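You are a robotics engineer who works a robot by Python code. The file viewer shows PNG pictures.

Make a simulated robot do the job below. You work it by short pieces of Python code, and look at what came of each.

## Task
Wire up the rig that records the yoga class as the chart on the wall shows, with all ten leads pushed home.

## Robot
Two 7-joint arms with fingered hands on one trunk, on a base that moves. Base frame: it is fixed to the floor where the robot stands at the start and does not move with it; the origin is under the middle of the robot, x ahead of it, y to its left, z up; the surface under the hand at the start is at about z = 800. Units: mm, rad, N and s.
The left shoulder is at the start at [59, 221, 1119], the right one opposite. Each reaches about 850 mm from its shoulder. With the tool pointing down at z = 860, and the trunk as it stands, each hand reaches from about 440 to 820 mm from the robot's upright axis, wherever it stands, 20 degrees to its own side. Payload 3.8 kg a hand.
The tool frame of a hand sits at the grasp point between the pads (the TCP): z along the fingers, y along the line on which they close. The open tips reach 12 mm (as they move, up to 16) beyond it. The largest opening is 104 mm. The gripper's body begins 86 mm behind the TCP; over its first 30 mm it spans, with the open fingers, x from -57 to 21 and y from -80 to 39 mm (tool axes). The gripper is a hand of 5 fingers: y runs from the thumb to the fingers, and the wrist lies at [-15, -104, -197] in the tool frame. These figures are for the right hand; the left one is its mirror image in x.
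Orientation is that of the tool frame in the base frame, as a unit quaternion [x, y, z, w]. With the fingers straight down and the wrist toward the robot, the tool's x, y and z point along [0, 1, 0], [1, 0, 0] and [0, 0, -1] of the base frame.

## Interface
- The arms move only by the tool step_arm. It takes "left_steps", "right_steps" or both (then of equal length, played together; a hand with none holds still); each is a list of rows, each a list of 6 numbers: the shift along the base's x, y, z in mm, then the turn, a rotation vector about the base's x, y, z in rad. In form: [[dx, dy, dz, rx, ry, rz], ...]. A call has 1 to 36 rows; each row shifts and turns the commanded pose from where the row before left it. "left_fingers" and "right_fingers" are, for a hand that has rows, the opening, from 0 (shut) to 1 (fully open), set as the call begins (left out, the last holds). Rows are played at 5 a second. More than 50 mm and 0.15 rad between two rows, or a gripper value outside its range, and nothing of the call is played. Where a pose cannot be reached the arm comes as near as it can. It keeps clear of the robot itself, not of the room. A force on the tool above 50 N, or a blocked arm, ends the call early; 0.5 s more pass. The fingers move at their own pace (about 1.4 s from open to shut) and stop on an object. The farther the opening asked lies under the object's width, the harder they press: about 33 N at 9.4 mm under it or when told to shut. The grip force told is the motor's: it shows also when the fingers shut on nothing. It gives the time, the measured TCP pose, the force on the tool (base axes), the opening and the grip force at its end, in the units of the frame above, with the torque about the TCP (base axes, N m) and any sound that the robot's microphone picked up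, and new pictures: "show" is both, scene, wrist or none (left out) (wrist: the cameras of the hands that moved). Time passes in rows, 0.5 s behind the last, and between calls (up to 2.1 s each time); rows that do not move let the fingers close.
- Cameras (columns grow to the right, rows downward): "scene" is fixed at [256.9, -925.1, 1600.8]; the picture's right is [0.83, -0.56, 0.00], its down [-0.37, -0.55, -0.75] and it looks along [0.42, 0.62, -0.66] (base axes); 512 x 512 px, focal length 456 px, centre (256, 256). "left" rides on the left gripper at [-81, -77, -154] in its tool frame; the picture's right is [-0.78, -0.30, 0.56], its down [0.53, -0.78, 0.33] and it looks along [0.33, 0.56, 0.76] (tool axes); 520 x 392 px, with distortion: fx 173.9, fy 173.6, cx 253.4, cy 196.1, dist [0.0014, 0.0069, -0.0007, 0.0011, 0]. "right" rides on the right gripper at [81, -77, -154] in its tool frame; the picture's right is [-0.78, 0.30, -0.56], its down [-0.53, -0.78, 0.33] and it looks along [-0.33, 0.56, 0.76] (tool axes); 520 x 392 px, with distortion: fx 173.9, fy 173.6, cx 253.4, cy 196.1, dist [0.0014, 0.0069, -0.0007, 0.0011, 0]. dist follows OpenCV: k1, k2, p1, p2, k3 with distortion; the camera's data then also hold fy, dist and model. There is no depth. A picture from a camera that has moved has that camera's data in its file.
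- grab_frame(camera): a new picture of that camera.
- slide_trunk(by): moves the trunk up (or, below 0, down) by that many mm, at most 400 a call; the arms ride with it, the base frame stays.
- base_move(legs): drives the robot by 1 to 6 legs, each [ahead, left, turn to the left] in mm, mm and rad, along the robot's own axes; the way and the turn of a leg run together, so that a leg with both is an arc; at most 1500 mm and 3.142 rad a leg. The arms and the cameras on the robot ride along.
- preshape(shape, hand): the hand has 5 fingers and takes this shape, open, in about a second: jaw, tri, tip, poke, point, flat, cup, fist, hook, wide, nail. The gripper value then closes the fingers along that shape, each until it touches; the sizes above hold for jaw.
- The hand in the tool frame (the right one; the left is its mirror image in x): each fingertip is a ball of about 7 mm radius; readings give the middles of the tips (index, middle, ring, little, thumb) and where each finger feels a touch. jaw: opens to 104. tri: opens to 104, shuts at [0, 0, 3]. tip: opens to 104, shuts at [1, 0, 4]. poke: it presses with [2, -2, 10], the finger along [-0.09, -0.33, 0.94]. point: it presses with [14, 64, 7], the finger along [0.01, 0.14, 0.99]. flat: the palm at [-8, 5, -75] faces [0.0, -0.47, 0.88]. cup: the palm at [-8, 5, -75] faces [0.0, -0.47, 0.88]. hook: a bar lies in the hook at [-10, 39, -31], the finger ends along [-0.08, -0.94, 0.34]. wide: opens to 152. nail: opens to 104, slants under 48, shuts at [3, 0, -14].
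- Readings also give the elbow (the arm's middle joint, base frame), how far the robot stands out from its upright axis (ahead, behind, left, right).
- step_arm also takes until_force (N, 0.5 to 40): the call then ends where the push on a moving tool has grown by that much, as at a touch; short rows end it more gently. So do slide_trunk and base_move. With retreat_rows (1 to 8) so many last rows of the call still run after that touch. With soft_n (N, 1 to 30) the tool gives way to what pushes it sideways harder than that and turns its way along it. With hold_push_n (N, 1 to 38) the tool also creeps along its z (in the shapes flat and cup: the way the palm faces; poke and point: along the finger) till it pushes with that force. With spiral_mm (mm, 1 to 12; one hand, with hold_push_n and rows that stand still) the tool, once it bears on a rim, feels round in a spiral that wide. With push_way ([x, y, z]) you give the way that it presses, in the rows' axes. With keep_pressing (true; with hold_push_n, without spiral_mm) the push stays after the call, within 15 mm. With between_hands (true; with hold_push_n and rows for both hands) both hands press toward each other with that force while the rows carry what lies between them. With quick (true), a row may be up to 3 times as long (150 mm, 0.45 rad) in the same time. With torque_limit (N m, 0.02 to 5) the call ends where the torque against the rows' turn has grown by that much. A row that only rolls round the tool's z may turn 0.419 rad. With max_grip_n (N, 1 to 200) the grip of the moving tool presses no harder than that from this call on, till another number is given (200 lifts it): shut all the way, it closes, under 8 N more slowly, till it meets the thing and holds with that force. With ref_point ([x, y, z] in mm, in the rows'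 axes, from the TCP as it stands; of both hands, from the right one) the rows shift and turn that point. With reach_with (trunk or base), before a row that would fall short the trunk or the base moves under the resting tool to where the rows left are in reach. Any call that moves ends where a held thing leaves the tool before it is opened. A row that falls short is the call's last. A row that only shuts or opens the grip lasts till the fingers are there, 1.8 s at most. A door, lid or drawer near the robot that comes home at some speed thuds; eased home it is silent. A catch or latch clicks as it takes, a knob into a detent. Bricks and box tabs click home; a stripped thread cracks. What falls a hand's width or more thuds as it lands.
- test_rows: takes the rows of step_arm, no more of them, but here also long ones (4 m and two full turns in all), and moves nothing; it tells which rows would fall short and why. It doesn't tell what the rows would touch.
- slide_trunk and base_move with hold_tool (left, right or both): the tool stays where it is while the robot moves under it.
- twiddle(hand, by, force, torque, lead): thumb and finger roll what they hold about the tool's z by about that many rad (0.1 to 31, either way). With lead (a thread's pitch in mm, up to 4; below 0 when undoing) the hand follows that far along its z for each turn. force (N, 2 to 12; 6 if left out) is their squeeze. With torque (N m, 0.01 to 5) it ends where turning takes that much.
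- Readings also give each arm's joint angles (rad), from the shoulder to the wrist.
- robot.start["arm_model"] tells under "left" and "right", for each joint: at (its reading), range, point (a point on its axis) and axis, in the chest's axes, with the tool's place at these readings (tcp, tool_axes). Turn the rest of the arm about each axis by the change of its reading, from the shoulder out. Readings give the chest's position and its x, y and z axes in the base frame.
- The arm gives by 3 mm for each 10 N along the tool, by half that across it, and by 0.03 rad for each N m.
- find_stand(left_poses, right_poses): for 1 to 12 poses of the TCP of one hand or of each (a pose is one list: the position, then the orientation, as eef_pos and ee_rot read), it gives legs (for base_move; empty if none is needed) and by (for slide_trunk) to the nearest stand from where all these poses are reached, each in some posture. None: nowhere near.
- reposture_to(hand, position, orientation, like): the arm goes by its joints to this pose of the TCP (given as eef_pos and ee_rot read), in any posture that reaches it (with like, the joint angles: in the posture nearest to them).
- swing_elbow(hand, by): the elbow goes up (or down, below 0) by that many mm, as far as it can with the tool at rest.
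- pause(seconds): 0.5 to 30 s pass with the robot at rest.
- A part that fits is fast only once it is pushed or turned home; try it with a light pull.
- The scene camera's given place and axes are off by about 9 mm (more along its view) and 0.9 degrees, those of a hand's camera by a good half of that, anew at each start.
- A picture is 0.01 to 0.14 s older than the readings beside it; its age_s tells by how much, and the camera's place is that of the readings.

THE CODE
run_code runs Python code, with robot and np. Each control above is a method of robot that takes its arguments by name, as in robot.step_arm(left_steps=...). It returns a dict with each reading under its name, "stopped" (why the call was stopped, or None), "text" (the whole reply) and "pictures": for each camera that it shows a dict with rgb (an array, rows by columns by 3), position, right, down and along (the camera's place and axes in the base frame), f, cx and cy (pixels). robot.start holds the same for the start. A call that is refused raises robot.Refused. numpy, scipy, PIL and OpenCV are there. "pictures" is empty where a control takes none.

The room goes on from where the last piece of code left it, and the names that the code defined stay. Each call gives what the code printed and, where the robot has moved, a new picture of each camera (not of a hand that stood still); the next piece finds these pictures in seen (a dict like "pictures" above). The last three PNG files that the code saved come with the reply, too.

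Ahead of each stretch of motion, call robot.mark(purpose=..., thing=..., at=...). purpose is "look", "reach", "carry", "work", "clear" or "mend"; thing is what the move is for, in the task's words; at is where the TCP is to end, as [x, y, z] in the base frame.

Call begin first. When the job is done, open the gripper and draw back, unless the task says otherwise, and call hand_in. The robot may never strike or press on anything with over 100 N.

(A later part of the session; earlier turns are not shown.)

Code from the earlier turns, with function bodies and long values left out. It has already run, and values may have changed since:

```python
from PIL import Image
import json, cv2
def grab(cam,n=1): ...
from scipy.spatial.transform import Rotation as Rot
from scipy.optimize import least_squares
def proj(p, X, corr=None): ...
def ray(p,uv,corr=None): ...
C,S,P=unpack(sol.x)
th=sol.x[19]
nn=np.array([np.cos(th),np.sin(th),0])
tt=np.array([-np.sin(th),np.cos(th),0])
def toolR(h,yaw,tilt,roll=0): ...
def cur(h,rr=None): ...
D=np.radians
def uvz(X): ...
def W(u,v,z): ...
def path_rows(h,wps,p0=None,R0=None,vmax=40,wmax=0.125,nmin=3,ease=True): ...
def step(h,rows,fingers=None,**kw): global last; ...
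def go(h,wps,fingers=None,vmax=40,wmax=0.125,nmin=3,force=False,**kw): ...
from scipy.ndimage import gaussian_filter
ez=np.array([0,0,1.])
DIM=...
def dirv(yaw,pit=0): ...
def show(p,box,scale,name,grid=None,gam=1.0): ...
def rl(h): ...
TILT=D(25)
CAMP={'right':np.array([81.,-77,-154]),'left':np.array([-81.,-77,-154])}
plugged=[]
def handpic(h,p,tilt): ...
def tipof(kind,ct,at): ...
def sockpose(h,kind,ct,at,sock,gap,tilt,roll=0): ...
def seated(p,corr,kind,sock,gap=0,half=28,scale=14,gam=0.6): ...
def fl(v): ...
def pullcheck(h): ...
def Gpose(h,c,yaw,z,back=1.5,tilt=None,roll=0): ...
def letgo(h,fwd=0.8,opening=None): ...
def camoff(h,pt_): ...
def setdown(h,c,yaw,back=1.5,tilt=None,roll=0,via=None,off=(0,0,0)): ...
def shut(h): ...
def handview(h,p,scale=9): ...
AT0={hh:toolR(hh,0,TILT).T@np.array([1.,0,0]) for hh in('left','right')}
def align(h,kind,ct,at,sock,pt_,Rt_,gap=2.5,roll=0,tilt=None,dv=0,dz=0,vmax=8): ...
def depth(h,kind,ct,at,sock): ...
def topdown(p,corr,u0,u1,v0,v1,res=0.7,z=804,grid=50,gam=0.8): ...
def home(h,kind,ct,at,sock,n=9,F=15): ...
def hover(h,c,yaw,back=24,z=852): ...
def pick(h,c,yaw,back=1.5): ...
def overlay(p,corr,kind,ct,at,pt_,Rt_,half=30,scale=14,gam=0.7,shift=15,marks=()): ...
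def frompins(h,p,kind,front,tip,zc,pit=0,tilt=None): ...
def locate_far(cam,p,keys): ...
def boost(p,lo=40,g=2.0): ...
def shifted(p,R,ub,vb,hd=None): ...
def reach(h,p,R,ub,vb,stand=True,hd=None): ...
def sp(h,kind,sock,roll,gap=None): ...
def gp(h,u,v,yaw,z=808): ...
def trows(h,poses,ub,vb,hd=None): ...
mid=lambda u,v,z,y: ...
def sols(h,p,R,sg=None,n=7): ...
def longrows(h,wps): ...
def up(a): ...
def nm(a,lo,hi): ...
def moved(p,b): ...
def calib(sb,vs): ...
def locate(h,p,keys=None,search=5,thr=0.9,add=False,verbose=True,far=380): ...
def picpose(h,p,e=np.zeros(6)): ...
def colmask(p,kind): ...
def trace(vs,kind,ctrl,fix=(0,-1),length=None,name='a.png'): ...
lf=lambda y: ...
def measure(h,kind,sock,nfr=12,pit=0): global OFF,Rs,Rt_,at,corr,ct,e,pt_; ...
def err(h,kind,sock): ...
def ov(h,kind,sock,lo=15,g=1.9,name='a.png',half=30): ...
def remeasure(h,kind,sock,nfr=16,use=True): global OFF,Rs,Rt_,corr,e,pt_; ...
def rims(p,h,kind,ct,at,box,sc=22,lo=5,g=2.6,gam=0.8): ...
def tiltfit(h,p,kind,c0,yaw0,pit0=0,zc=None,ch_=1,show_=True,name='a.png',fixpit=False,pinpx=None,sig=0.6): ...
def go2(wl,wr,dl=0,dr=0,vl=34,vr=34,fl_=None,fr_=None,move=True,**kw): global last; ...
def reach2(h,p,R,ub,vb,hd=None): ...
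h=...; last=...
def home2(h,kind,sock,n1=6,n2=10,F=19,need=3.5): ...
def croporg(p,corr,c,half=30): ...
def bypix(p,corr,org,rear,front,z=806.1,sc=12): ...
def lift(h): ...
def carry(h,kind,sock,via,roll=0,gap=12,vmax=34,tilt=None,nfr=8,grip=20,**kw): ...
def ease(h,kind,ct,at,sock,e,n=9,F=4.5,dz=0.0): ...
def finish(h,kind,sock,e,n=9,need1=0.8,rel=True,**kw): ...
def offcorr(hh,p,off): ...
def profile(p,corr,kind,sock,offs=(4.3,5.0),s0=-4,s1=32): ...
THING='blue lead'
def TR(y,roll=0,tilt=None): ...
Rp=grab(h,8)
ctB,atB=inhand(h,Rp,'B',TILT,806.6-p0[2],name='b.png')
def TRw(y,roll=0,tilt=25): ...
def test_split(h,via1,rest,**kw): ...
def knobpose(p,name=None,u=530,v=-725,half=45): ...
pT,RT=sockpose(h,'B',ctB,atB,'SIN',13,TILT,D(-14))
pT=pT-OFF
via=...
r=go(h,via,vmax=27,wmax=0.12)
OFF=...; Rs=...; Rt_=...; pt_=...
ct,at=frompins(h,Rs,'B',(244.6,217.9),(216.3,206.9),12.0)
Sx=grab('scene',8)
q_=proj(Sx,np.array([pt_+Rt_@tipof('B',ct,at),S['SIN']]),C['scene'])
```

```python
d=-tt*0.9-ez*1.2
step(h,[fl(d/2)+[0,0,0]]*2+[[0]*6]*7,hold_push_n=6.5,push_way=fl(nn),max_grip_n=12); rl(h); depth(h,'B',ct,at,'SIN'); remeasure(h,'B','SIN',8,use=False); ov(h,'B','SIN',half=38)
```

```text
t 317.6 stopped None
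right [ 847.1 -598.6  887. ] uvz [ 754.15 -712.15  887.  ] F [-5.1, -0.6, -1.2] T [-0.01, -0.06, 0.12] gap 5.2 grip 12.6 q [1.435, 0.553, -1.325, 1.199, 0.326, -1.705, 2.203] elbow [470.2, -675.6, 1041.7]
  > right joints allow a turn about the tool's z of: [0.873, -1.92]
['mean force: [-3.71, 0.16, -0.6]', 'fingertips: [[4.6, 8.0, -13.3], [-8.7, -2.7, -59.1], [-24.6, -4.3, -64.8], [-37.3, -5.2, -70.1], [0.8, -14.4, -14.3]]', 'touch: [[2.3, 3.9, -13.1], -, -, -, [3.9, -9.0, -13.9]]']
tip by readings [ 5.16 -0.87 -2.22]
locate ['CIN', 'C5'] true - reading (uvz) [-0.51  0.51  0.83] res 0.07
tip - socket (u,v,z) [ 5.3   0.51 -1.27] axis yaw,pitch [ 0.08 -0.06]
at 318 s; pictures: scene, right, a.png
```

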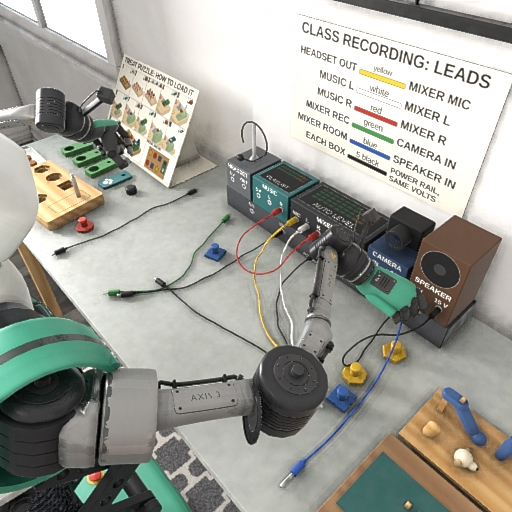

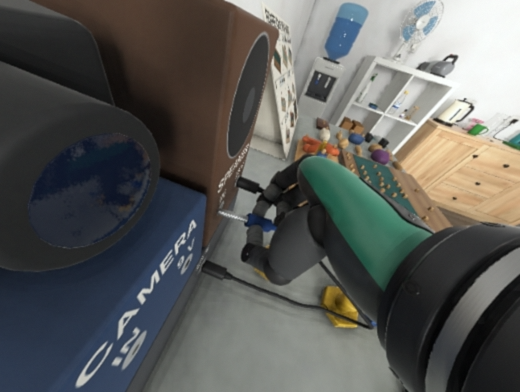

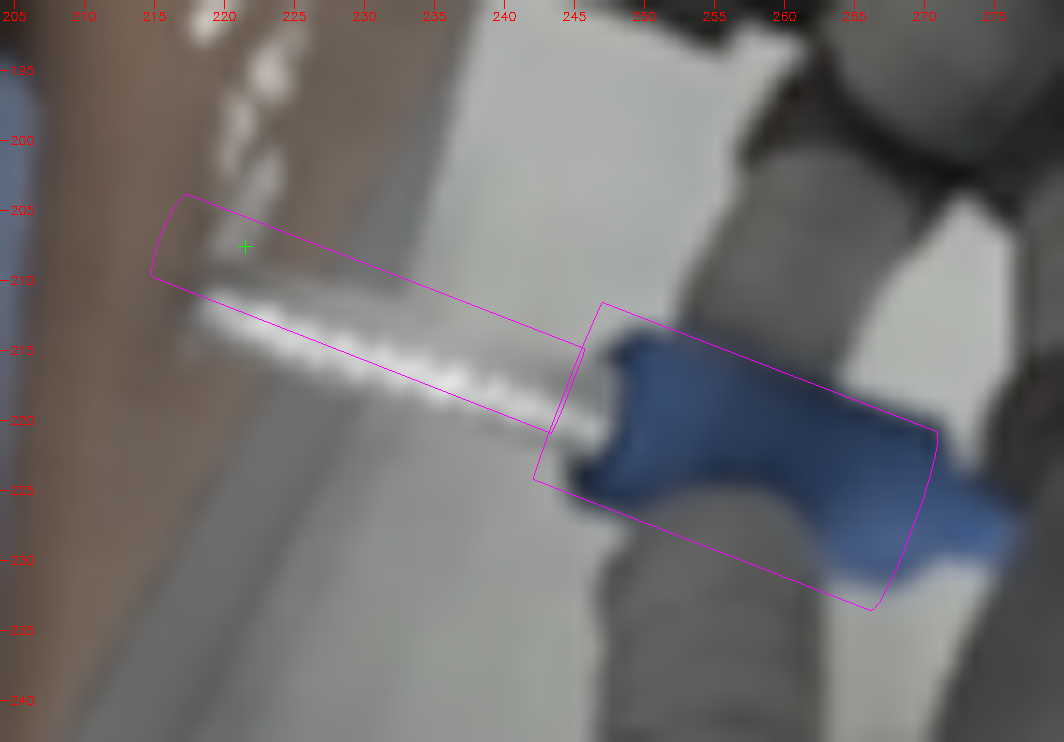

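```python
robot.mark(purpose='mend',thing=THING,at=fl(cur(h)[0]-nn*8))
step(h,[fl(-nn*4)+[0,0,0]]*2+[[0]*6],fingers=0.0,max_grip_n=20); rl(h)
remeasure(h,'B','SIN',30)
boxR=(210,198,280,240)
Image.fromarray(np.vstack([show(Rs,boxR,18,None,5,0.75),show(Rp,boxR,18,None,5,0.75)])).save('a.png')
```

```text
t 318.6 stopped None
right [ 840.6 -600.9  887.5] uvz [ 747.39 -713.51  887.5 ] F [0.1, -0.9, -0.2] T [0.0, -0.01, -0.01] gap 4.8 grip 8.9 q [1.426, 0.574, -1.319, 1.241, 0.326, -1.726, 2.211] elbow [467.6, -682.6, 1041.7]
  > right joints allow a turn about the tool's z of: [1.047, -1.92]
['fingertips: [[3.5, 8.0, -13.7], [-8.7, -2.8, -58.7], [-25.4, -4.1, -65.7], [-37.2, -6.6, -71.5], [4.5, -14.0, -14.7]]', 'touch: [[5.5, 3.9, -13.2], -, -, -, [4.9, -8.7, -13.8]]']
locate ['CIN', 'C5'] true - reading (uvz) [0.19 1.88 0.7 ] res 0.04
new OFF [-0.51 -0.29 -0.72] old [-0.13  1.04  0.11]
tip - socket (u,v,z) [-1.21  0.22 -0.61] axis yaw,pitch [-0.01 -0.16]
at 319 s; pictures: scene, right, a.png
```

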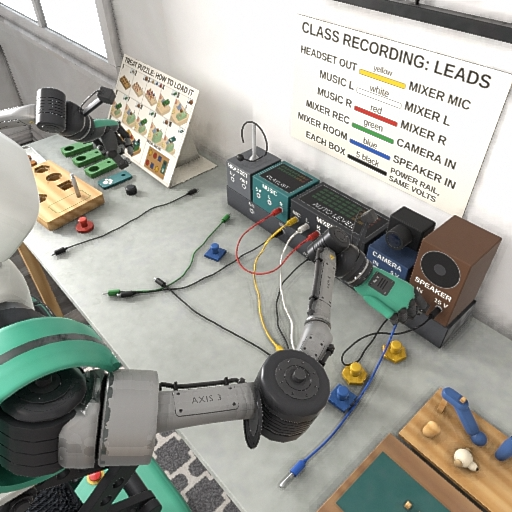

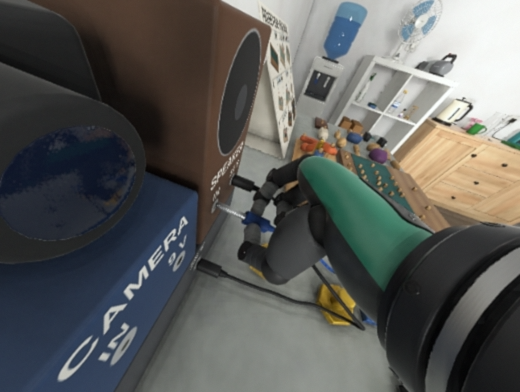

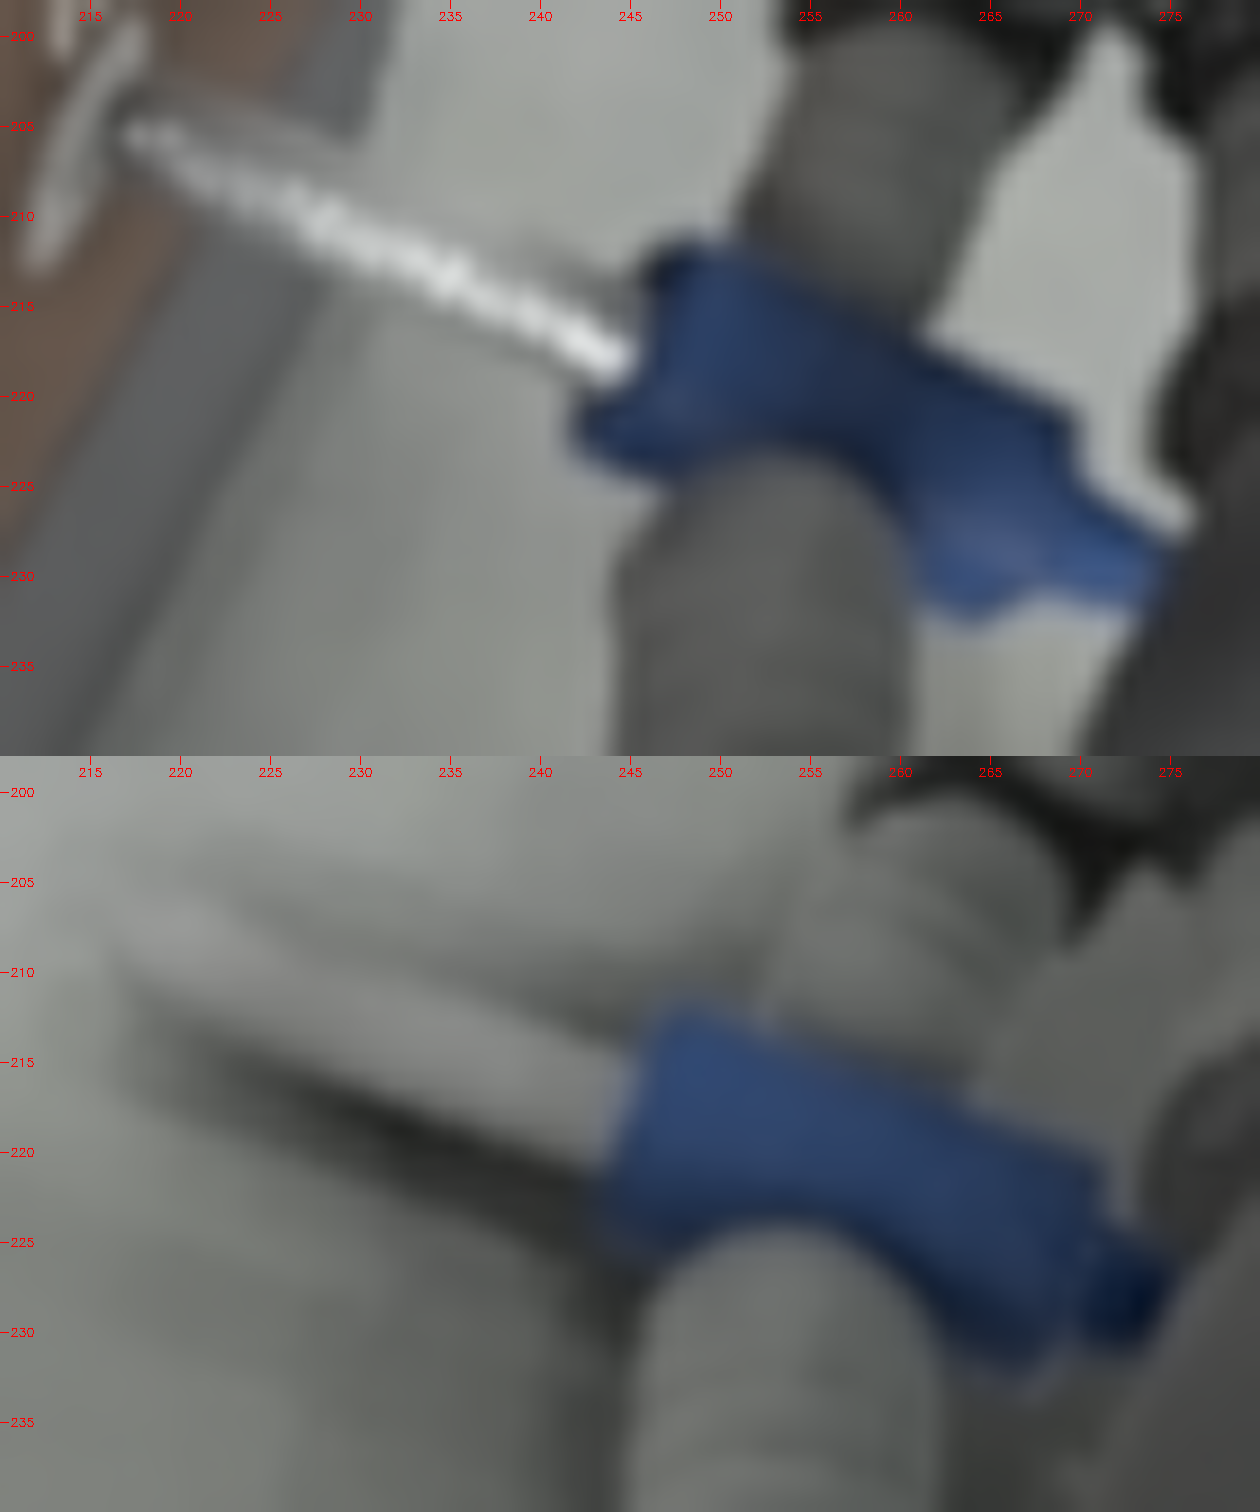

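```python
def render_fit(h,p,kind,c0,yaw0,pits,zc,sig=0.75,win=(5,20),verbose=True,name='a.png'):
    q,Rl=handpic(h,p,TILT); dm=DIM[kind]; cr=C[h]; L_,r,rp,pl=dm['L'],dm['D']/2,dm['pd']/2,dm['pl']
    a=dirv(yaw0,0); c=np.array([c0[0],c0[1],zc]); qq=proj(q,np.array([c-a*L_/2,c,c+a*L_/2]),cr); ax=qq[2]-qq[0]; ln=np.linalg.norm(ax); ax/=ln; nr=np.array([-ax[1],ax[0]])
    n=14; x0,y0=(qq[2]-n).astype(int); ss=4
    xs=x0+(np.arange(2*n*ss)+.5)/ss; ys=y0+(np.arange(2*n*ss)+.5)/ss; XX,YY=np.meshgrid(xs,ys)
    o,_=ray(q,(0,0),cr); gx=np.linspace(xs[0],xs[-1],5); gy=np.linspace(ys[0],ys[-1],5)
    Dg=np.array([[ray(q,(x,y),cr)[1] for x in gx] for y in gy]); from scipy.interpolate import RectBivariateSpline
    Dn=np.stack([RectBivariateSpline(gy,gx,Dg[...,k])(ys,xs) for k in range(3)],-1)
    dn=lambda z:gaussian_filter(z.astype(np.float32),sig*ss).reshape(2*n,ss,2*n,ss).mean((1,3))
    px,py=dn(XX),dn(YY); s=((px-qq[1][0])*ax[0]+(py-qq[1][1])*ax[1])/ln*L_; t=((px-qq[1][0])*nr[0]+(py-qq[1][1])*nr[1])/ln*L_
    m=(s>L_/2-4.5)&(s<L_/2+6.5)&(np.abs(t)<r+2.2); I=p['rgb'][y0:y0+2*n,x0:x0+2*n].astype(float)
    def cyl(c,a,s0,s1,r):
        w=o-c; wa=w@a; da=Dn@a; wp=w-a*wa; dp=Dn-da[...,None]*a; A=(dp**2).sum(-1); B=dp@wp; Cq=wp@wp-r*r; disc=B*B-A*Cq
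        sq=np.sqrt(np.maximum(disc,0)); t0=(-B-sq)/A; t1=(-B+sq)/A; e0=wa+da*t0; e1=wa+da*t1
        side=(disc>0)&(e0>s0)&(e0<s1); face=(disc>0)&(e0>=s1)&(e1<s1); tf=(s1-wa)/np.where(np.abs(da)<1e-9,1e-9,da)
        lat=np.cross(a,w); lat/=np.linalg.norm(lat); tl=((o+Dn*t0[...,None]-c)@lat)/r
        return side,face,np.where(side,t0,np.where(face,tf,1e9)),np.clip(tl,-1,1)
    def model(x,pit,img=False):
        cc=np.array([x[0],x[1],zc]); aa=dirv(x[2]/20,pit); sd,fc,tb,lb=cyl(cc,aa,-L_/2,L_/2,r+x[3]); ps,pf,tp,lp=cyl(cc,aa,L_/2,L_/2+pl,rp)
        pin=(ps|pf)&(tp<tb); sd=sd&~pin; fc=fc&~pin; bg=~(pin|sd|fc); T=(XX-qq[2][0])*nr[0]+(YY-qq[2][1])*nr[1]; Sx_=(XX-qq[2][0])*ax[0]+(YY-qq[2][1])*ax[1]
        body=sd|fc
        Bs=[bg*(T>0),bg*(T<=0),bg*Sx_/8,bg*T/8,body,fc,sd*lb,sd*lb**2,sd*Sx_/5]+[pin*np.clip(1-np.abs(lp-k)*2,0,1) for k in(-1,-.5,0,.5,1)]
        M=np.stack([dn(b) for b in Bs],-1); Mm=M[m]; lam=np.full(len(Bs),0.02); lam[5]=0.6
        w=np.linalg.solve(Mm.T@Mm+np.diag(lam**2),Mm.T@I[m])
        return (M@w) if img else np.r_[(Mm@w-I[m]).ravel(),x[3]*30,(x[2]/20-yawc(pit))*600]
    out=[]; ims=[np.where(m[...,None],I,I*0.6)]
    yawc=lambda pit:yaw0+(1 if h=='right' else -1)*0.5*pit
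    for pit in pits:
        so=least_squares(lambda z:model(z-10,D(pit)),np.array([c0[0],c0[1],yawc(D(pit))*20,0])+10,diff_step=0.02,max_nfev=12); x=so.x-10
        out.append((pit,so.cost)); ims.append(np.where(m[...,None],model(x,D(pit),True),0))
        if verbose: print(pit,'cost',round(so.cost),'x,y',x[:2],'yaw',np.degrees(x[2]/20).round(1),'dr',x[3].round(2))
    if name: Image.fromarray(np.hstack([cv2.resize((255*(np.clip(i_,0,255)/255)**0.7).astype(np.uint8),None,fx=7,fy=7,interpolation=cv2.INTER_CUBIC) for i_ in ims])).save(name)
    return out
o1=render_fit(h,Rs,'B',[-2,1.0],D(-3.6),[0,4,8,12,16,20],12.0)
o2=render_fit(h,Rp,'B',[-2.3,1.1],D(-1.5),[-4,0,4,8,12],12.2,name='b.png')
```

```text
0 cost 73744 x,y [-2.3   0.52] yaw -2.2 dr -0.2
4 cost 63949 x,y [-2.13  0.56] yaw 0.2 dr -0.1
8 cost 53477 x,y [-2.11  0.95] yaw 0.0 dr -0.02
12 cost 50746 x,y [-1.93  1.02] yaw 2.0 dr -0.12
16 cost 49951 x,y [-1.74  1.49] yaw 1.7 dr -0.2
20 cost 54876 x,y [-1.33  1.48] yaw 3.7 dr -0.42
-4 cost 8316 x,y [-2.72  1.08] yaw -3.1 dr 0.19
0 cost 8208 x,y [-2.26  1.07] yaw -1.2 dr 0.27
4 cost 8172 x,y [-2.04  1.21] yaw 0.3 dr 0.19
8 cost 8390 x,y [-1.64  0.97] yaw 2.7 dr -0.05
12 cost 8860 x,y [-1.23  0.79] yaw 5.2 dr -0.32
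at 319 s; pictures: a.png, b.png
```

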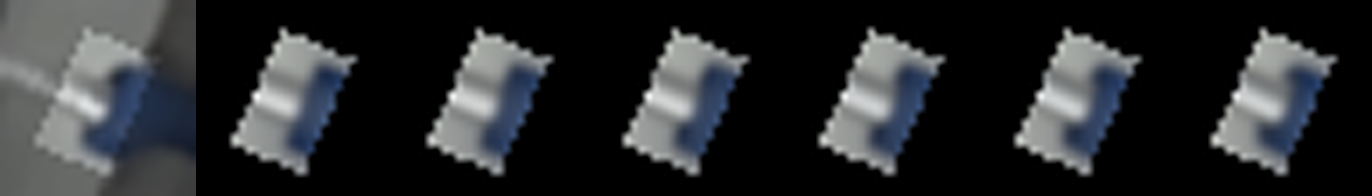

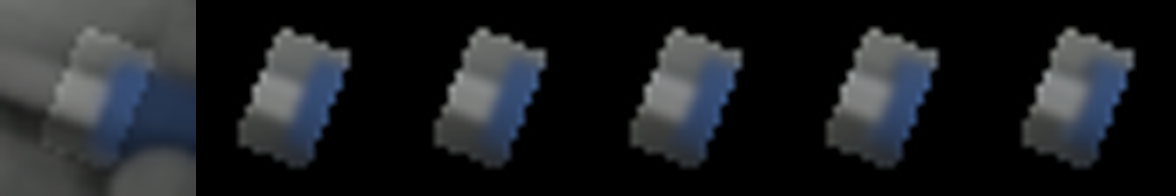

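```python
for pit in(10,15,12.5):
    ct,at=frompins(h,Rs,'B',(244.7,216.9),(215.8,204.7),12.0,pit=D(pit)); e=err(h,'B','SIN')
a=Rt_@at; full=Rot.align_vectors([nn],[a])[0].as_rotvec(); print(np.degrees(uvz(full)))
RT=Rot.from_rotvec(full*0.55+nn*D(3)).as_matrix()@Rt_; pT=S['SIN']-nn*4.5-RT@tipof('B',ct,at); a=RT@at
print('axis',np.degrees([np.arcsin(a@tt),np.arcsin(a[2])]),'shift',uvz(pT-pt_),'camera',uvz(pT+RT@CAMP[h]))
rows=[fl(-nn*2)+[0,0,0]]+path_rows(h,[(pT,RT)],p0=pt_-nn*2,R0=Rt_,vmax=8,wmax=0.06)
robot.mark(purpose='work',thing=THING,at=fl(pT+nn*34))
step(h,rows); remeasure(h,'B','SIN',16); ov(h,'B','SIN',half=38)
```

```text
pin length 29.9 centre [-1.8   0.84 11.99] yaw 1.9
tip - socket (u,v,z) [-1.49  3.61  6.16] axis yaw,pitch [5.43 8.81]
pin length 29.8 centre [-1.56  0.81 11.97] yaw 4.5
tip - socket (u,v,z) [-2.21  6.27  9.28] axis yaw,pitch [ 9.07 13.11]
pin length 29.8 centre [-1.69  0.82 11.98] yaw 3.2
tip - socket (u,v,z) [-1.81  4.95  7.73] axis yaw,pitch [ 7.26 10.97]
[-0.   11.   -7.31]
axis [2.86 5.21] shift [-5.04 -1.16 -3.79] camera [ 773.69 -604.28 1038.5 ]
t 320.2 stopped None
right [ 836.7 -601.8  884.6] uvz [ 743.41 -713.85  884.6 ] F [0.3, -0.1, 0.2] T [-0.01, -0.01, -0.02] gap 4.8 grip 9.2 q [1.449, 0.511, -1.283, 1.117, 0.398, -1.775, 2.143] elbow [476.0, -667.0, 1044.7]
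  > right joints allow a turn about the tool's z of: [0.698, -3.316]
locate ['C5', 'SIN'] true - reading (uvz) [ 0.14  0.72 -1.07] res 0.07
new OFF [ 0.2   0.13 -0.34] old [-0.32  0.37 -0.3 ]
tip - socket (u,v,z) [-4.   -0.76 -1.18] axis yaw,pitch [2.98 5.36]
at 320 s; pictures: scene, right, a.png
```

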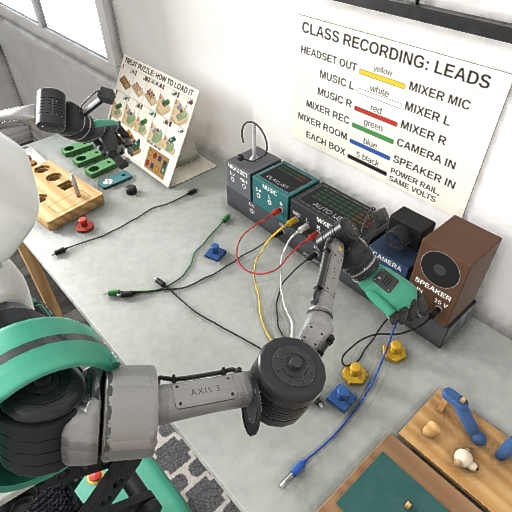

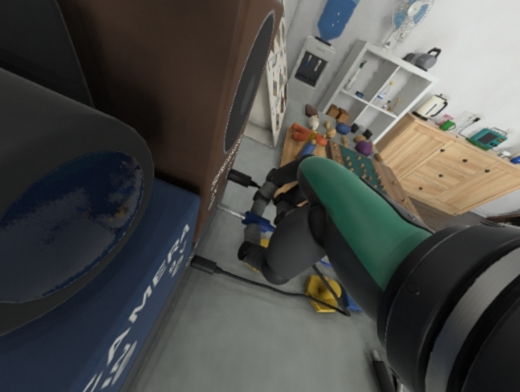

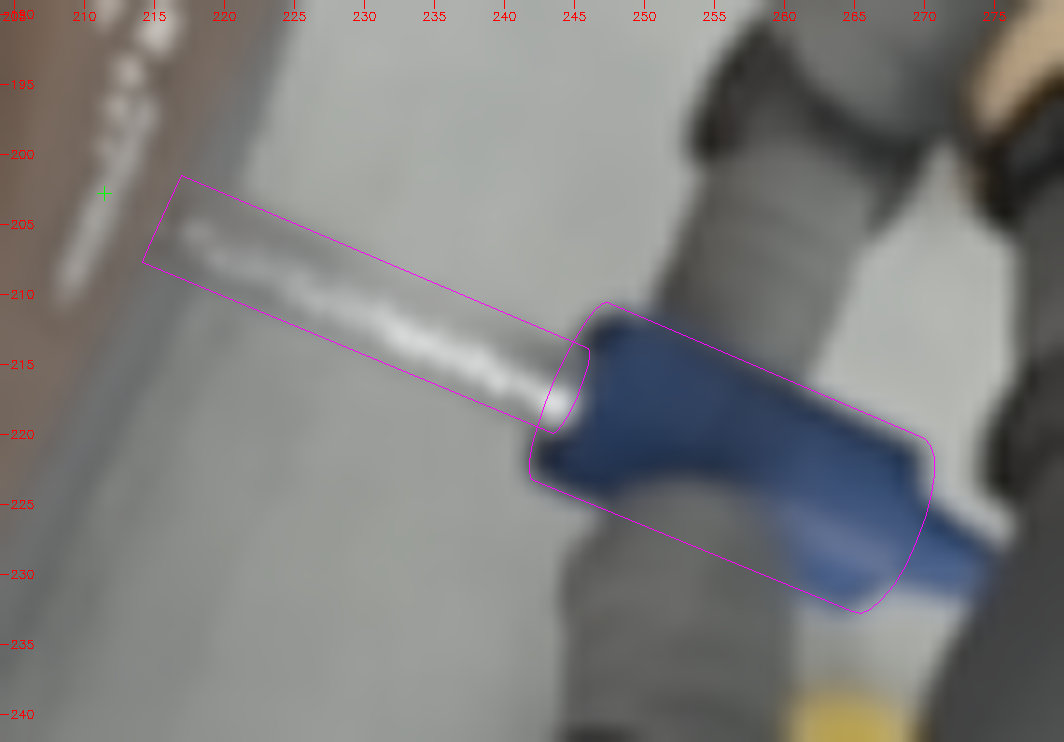

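```python
step(h,[fl(tt*0.4+ez*0.6+nn*1.5)+[0,0,0]]+[[0]*6]*11,hold_push_n=3.3,push_way=fl(nn),max_grip_n=9); rl(h); depth(h,'B',ct,at,'SIN'); remeasure(h,'B','SIN',10,use=False); ov(h,'B','SIN',half=38)
```

```text
t 322.9 stopped None
right [ 846.7 -600.6  884. ] uvz [ 753.47 -714.07  884.  ] F [0.2, -0.1, 0.2] T [-0.04, 0.0, -0.01] gap 6.8 grip 4.2 q [1.459, 0.475, -1.283, 1.045, 0.391, -1.745, 2.126] elbow [480.9, -656.1, 1047.0]
  > right joints allow a turn about the tool's z of: [0.524, -3.142]
['mean force: [0.27, -0.19, -0.02]', 'fingertips: [[3.9, 6.7, -13.1], [-8.0, -2.9, -56.0], [-25.2, -4.9, -62.4], [-36.9, -5.4, -67.7], [2.7, -15.8, -14.7]]', 'touch: [[4.0, 3.2, -13.0], -, -, -, [3.5, -10.0, -14.6]]']
tip by readings [ 6.17 -1.77 -0.68]
locate [] true - reading (uvz) [ 0.6  -0.73  0.62] res None
tip - socket (u,v,z) [ 6.73 -2.28 -0.43] axis yaw,pitch [3.   5.36]
at 323 s; pictures: scene, right, a.png
```

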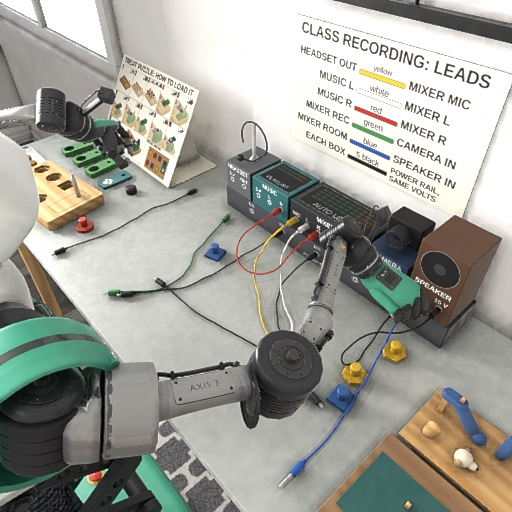

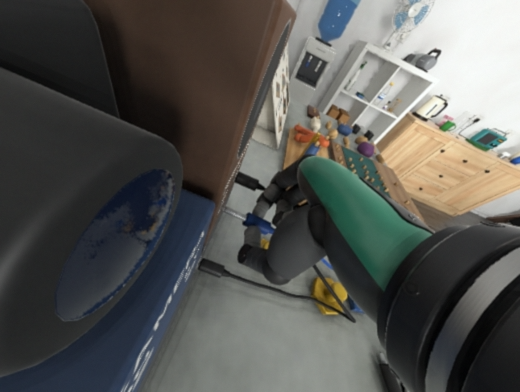

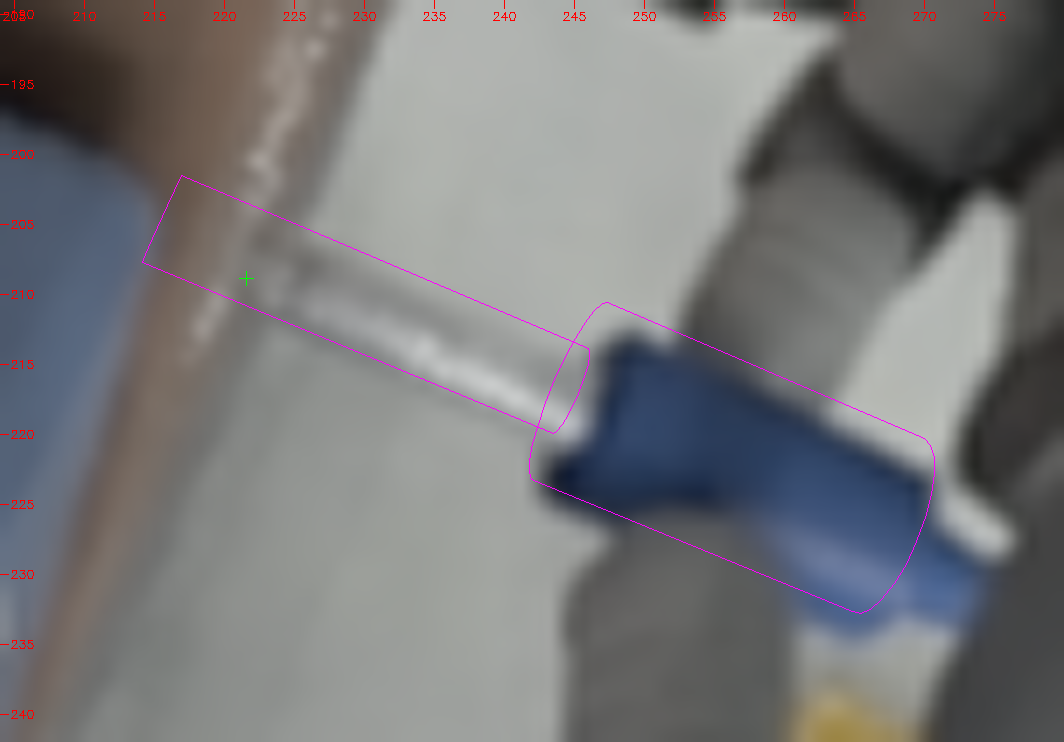

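```python
ct2,_=frompins(h,Rs,'B',(245.3,218.9),(216.5,206.5),12.0,pit=D(12))
cen=uvz(pt_+Rt_@ct2-S['SIN']); pr,Rr0=cur(h); cen2=uvz(pr+OFF+Rr0@ct2-S['SIN']); print(cen,cen2); cen=(cen+cen2)/2
w=Rot.from_matrix(toolR(h,th,D(24),D(-12))@Rr0.T).as_rotvec(); print(np.degrees(uvz(w)))
d=-tt*cen[1]-ez*(cen[2]+0.5)
step(h,[fl(d/7)+fl(w/7)]*7+[[0]*6]*3,ref_point=fl(Rr0@ct2),hold_push_n=5.5,push_way=fl(nn),max_grip_n=11); rl(h)
ct,at=ct2,AT0[h]; depth(h,'B',ct,at,'SIN'); remeasure(h,'B','SIN',10,use=False); ov(h,'B','SIN',half=38)
```

```text
pin length 29.7 centre [-2.94  2.72 11.97] yaw 2.4
[-36.73  -2.6   -4.64] [-37.34  -1.87  -5.26]
[-0.79 -5.32  2.29]
t 325.3 stopped None
right [ 854.5 -598.4  888. ] uvz [ 761.51 -712.99  888.  ] F [-5.1, -2.5, -1.2] T [-0.01, -0.05, -0.1] gap 4.5 grip 10.9 q [1.44, 0.511, -1.286, 1.117, 0.342, -1.705, 2.182] elbow [476.5, -668.7, 1044.5]
  > right joints allow a turn about the tool's z of: [0.698, -1.92]
['mean force: [-3.52, -1.09, -0.5]', 'fingertips: [[6.0, 8.7, -11.4], [-8.8, -2.5, -59.3], [-24.2, -4.0, -64.9], [-36.3, -6.0, -69.7], [2.7, -14.5, -14.6]]', 'touch: [[7.2, 4.4, -10.2], -, -, -, [3.5, -9.1, -13.9]]']
tip by readings [12.05 -1.26 -2.12]
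locate [] true - reading (uvz) [-1.09  0.74  1.58] res None
tip - socket (u,v,z) [10.95 -0.46 -0.97] axis yaw,pitch [-0.68 -1.4 ]
at 326 s; pictures: scene, right, a.png
```

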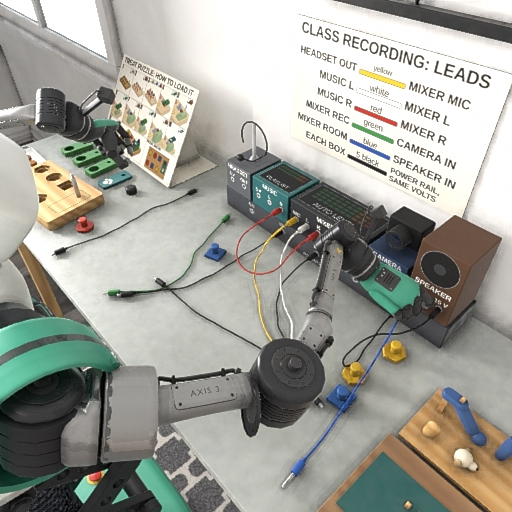

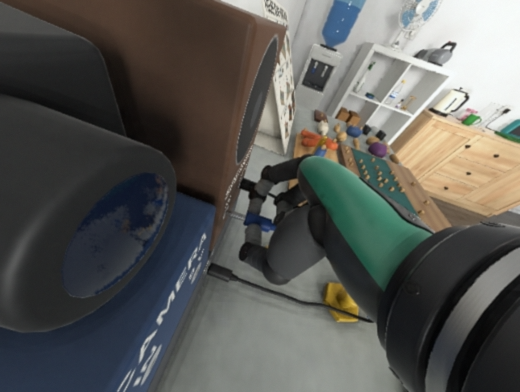

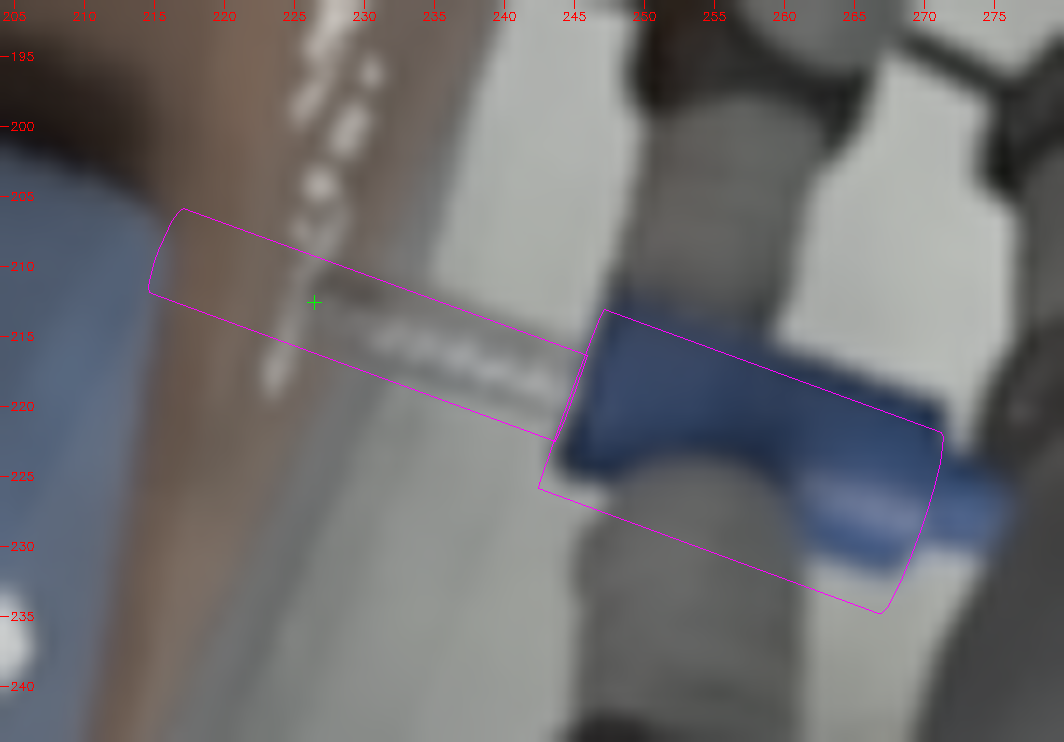

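```python
step(h,[fl(tt*0.8+ez*0.2)+[0,0,0]]*2+[[0]*6]*8,hold_push_n=10,push_way=fl(nn),max_grip_n=13); rl(h); depth(h,'B',ct,at,'SIN'); remeasure(h,'B','SIN',8,use=False); ov(h,'B','SIN',half=38)
```

```text
t 328.3 stopped None
right [ 861.7 -593.9  889.3] uvz [ 769.27 -709.55  889.3 ] F [-3.9, -0.3, -0.3] T [0.01, -0.05, 0.02] gap 4.6 grip 12.9 q [1.45, 0.476, -1.286, 1.058, 0.337, -1.681, 2.169] elbow [479.8, -654.8, 1043.4]
  > right joints allow a turn about the tool's z of: [0.524, -1.92]
['mean force: [-3.33, -0.3, -0.5]', 'fingertips: [[3.4, 8.0, -13.0], [-8.8, -2.5, -59.3], [-24.2, -4.0, -64.9], [-36.3, -6.0, -69.7], [3.7, -12.0, -15.0]]', 'touch: [[4.7, 3.7, -13.0], -, -, -, [3.1, -7.1, -14.2]]']
tip by readings [19.81  2.18 -0.82]
locate [] true - reading (uvz) [-0.19  0.48  0.24] res None
tip - socket (u,v,z) [19.55  2.88 -0.83] axis yaw,pitch [-0.42 -1.16]
at 328 s; pictures: scene, right, a.png
```

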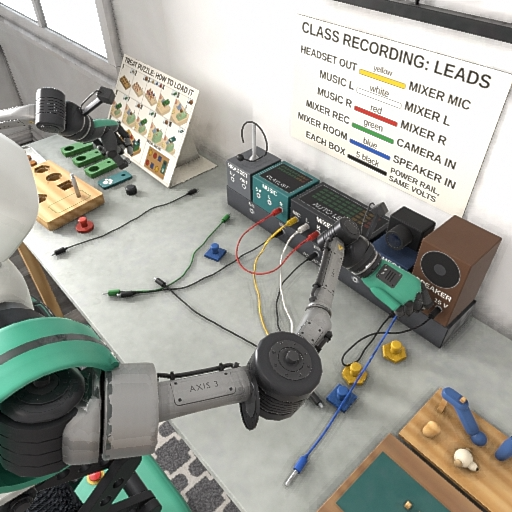

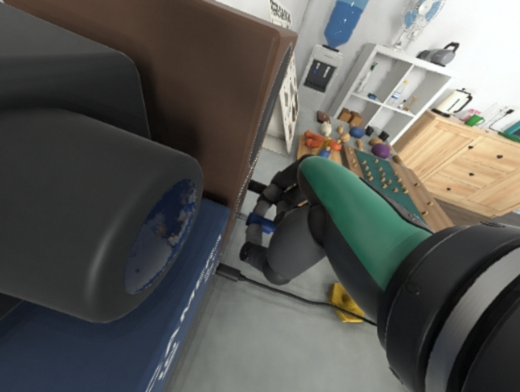

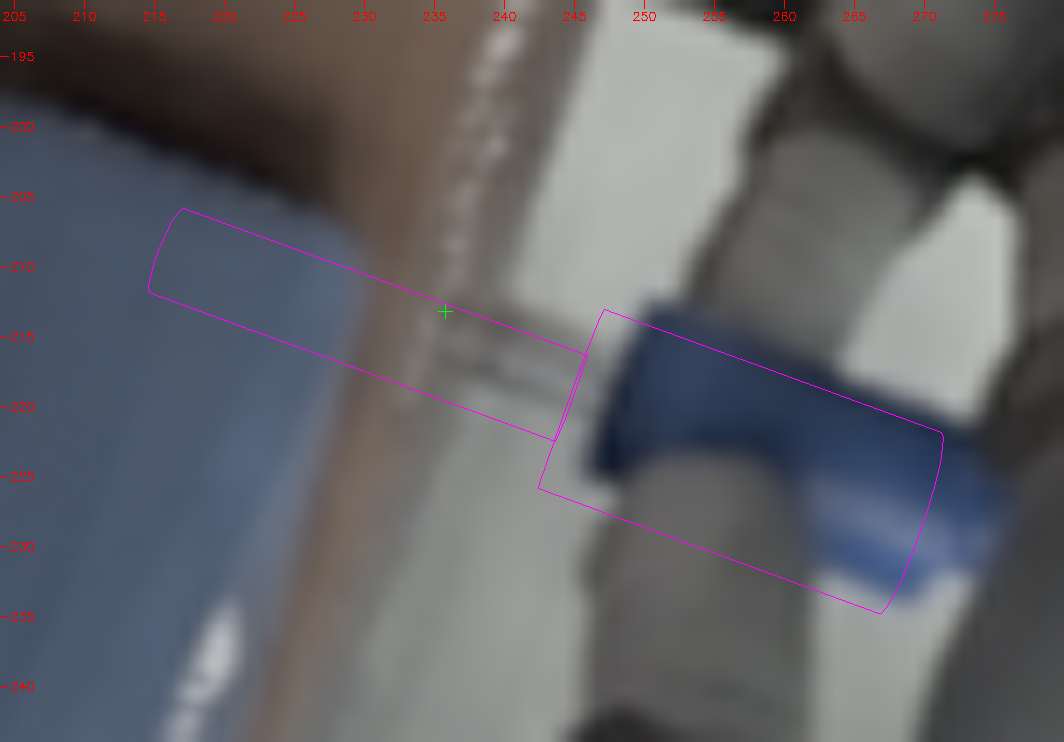

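```python
for i in range(2):
    step(h,[[0]*6]*(11 if i==0 else 7),hold_push_n=19+2*i,push_way=fl(nn),max_grip_n=22); rl(h); depth(h,'B',ct,at,'SIN')
    if 'snap' in last['text'] or np.linalg.norm(uvz(np.array(last[h+'_force']))[1:])>7: break
remeasure(h,'B','SIN',8,use=False); ov(h,'B','SIN',half=38)
```

```text
t 330.8 stopped None
right [ 873.4 -592.8  888.6] uvz [ 781.01 -710.12  888.6 ] F [-9.3, -1.9, -1.4] T [0.04, -0.11, 0.07] gap 5.1 grip 22.3 q [1.464, 0.424, -1.283, 0.955, 0.328, -1.639, 2.147] elbow [484.6, -643.0, 1044.7]
  > right joints allow a turn about the tool's z of: [0.349, -1.92]
['mean force: [-8.71, -1.63, -0.33]', 'fingertips: [[4.4, 7.9, -12.3], [-8.8, -2.5, -59.3], [-24.2, -4.0, -64.9], [-36.3, -6.0, -69.7], [2.6, -13.3, -15.8]]', 'touch: [[4.1, 4.0, -13.1], -, -, -, [2.6, -7.8, -14.4]]']
tip by readings [31.56  1.52 -1.52]
t 332.5 stopped None
right [ 877.7 -592.3  889.4] uvz [ 785.34 -710.23  889.4 ] F [-19.3, -1.4, -1.4] T [0.03, -0.24, -0.05] gap 5.4 grip 21.9 q [1.47, 0.403, -1.283, 0.916, 0.325, -1.623, 2.142] elbow [486.6, -637.6, 1048.8]
  > right joints allow a turn about the tool's z of: [0.349, -1.92]
  > heard: snap
['mean force: [-15.11, -1.79, -1.19]', 'fingertips: [[4.4, 7.9, -12.3], [-8.8, -2.5, -59.3], [-24.2, -4.0, -64.9], [-36.3, -6.0, -69.7], [0.3, -12.9, -16.0]]', 'touch: [[4.6, 5.3, -13.4], -, -, -, [1.8, -7.6, -13.7]]']
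tip by readings [35.9   1.35 -0.72]
locate [] true - reading (uvz) [-0.65  0.85 -0.86] res None
tip - socket (u,v,z) [35.2   2.45 -1.93] axis yaw,pitch [-0.62 -1.29]
at 332 s; pictures: scene, right, a.png
```

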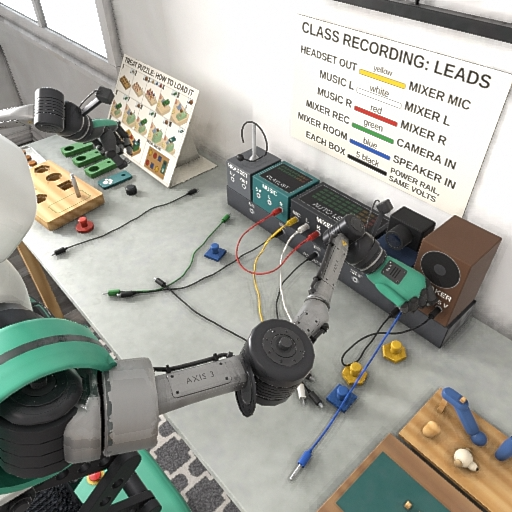

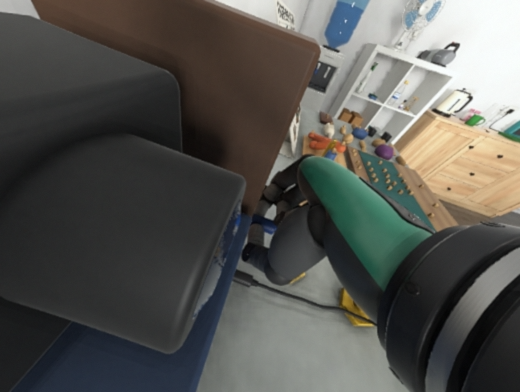

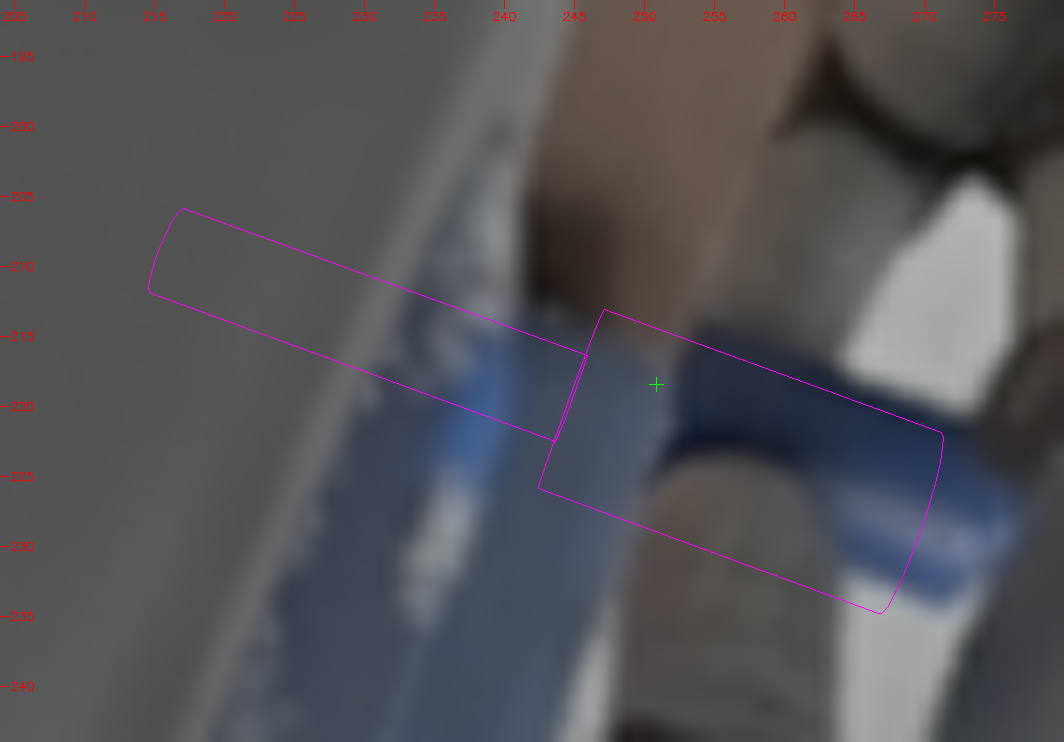

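```python
pullcheck(h); plugged.append('SIN'); letgo(h)
p0,R0=cur('right')
wr=[(p0-nn*16+ez*16,R0),(p0-nn*60+ez*62,R0),(W(640,-830,1000),TRw(35,0,25)),(W(590,-960,1000),TRw(75,5,25))]
hl='left'; cWl=W(505,-665,806.3); yWl=th-D(125)
pH,RH=hover(hl,cWl,yWl,24,855)
wl=[(W(510,-300,1030),toolR(hl,th-D(75),TILT)),(W(505,-470,990),toolR(hl,th-D(105),TILT))]
robot.mark(purpose='clear',thing=THING,at=fl(wr[-1][0]))
go2(wl,wr,dl=5)
Sx=grab('scene',12); Image.fromarray(topdown(Sx,C['scene'],350,820,-450,-850,res=0.5)).save('c.png'); show(Sx,(255,330,345,430),9,'a.png',10,0.9)
Image.fromarray(seated(Sx,C['scene'],'B','SIN',half=25,scale=14)).save('b.png')
```

```text
t 333.7 stopped None
right [ 874.3 -592.3  888.4] uvz [ 781.97 -709.75  888.4 ] F [6.1, 0.3, 0.2] T [-0.04, 0.12, 0.02] gap 4.4 grip 22.2 q [1.459, 0.435, -1.274, 0.977, 0.323, -1.648, 2.147] elbow [481.9, -643.9, 1045.6]
  > right joints allow a turn about the tool's z of: [0.524, -1.92]
moved back 3.4 mean F [-2.07, -1.23, -0.49]
t 336.1 stopped None
right [ 872.8 -590.6  889.7] uvz [ 780.72 -707.85  889.7 ] F [-0.3, 0.1, -0.3] T [-0.01, 0.02, -0.04] gap 25.9 grip 0.0 q [1.459, 0.431, -1.271, 0.974, 0.319, -1.649, 2.145] elbow [481.3, -643.3, 1044.0]
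  > right joints allow a turn about the tool's z of: [0.524, -1.92]
19 every row is in reach
t 340.5 stopped None
left [ 567.  -395.   989.8] uvz [ 505.59 -471.06  989.8 ] F [0.8, 0.2, -1.0] T [-0.01, 0.02, 0.01] gap 26.2 grip 0.1 q [2.012, 0.593, -1.702, 2.091, -1.953, 0.942, -1.562] elbow [365.5, 20.5, 1182.2]
right [ 720.2 -868.1  997.9] uvz [ 590.49 -961.04  997.9 ] F [0.3, -0.1, -0.1] T [0.02, 0.04, -0.01] gap 26.0 grip 0.0 q [1.347, 1.424, -0.901, 1.114, 1.808, -1.243, 0.059] elbow [310.7, -860.0, 1107.2]
  > left joints allow a turn about the tool's z of: [0.698, -6.283]
  > right joints allow a turn about the tool's z of: [1.745, -0.698]
at 341 s; pictures: scene, right, left, c.png, a.png, b.png
```

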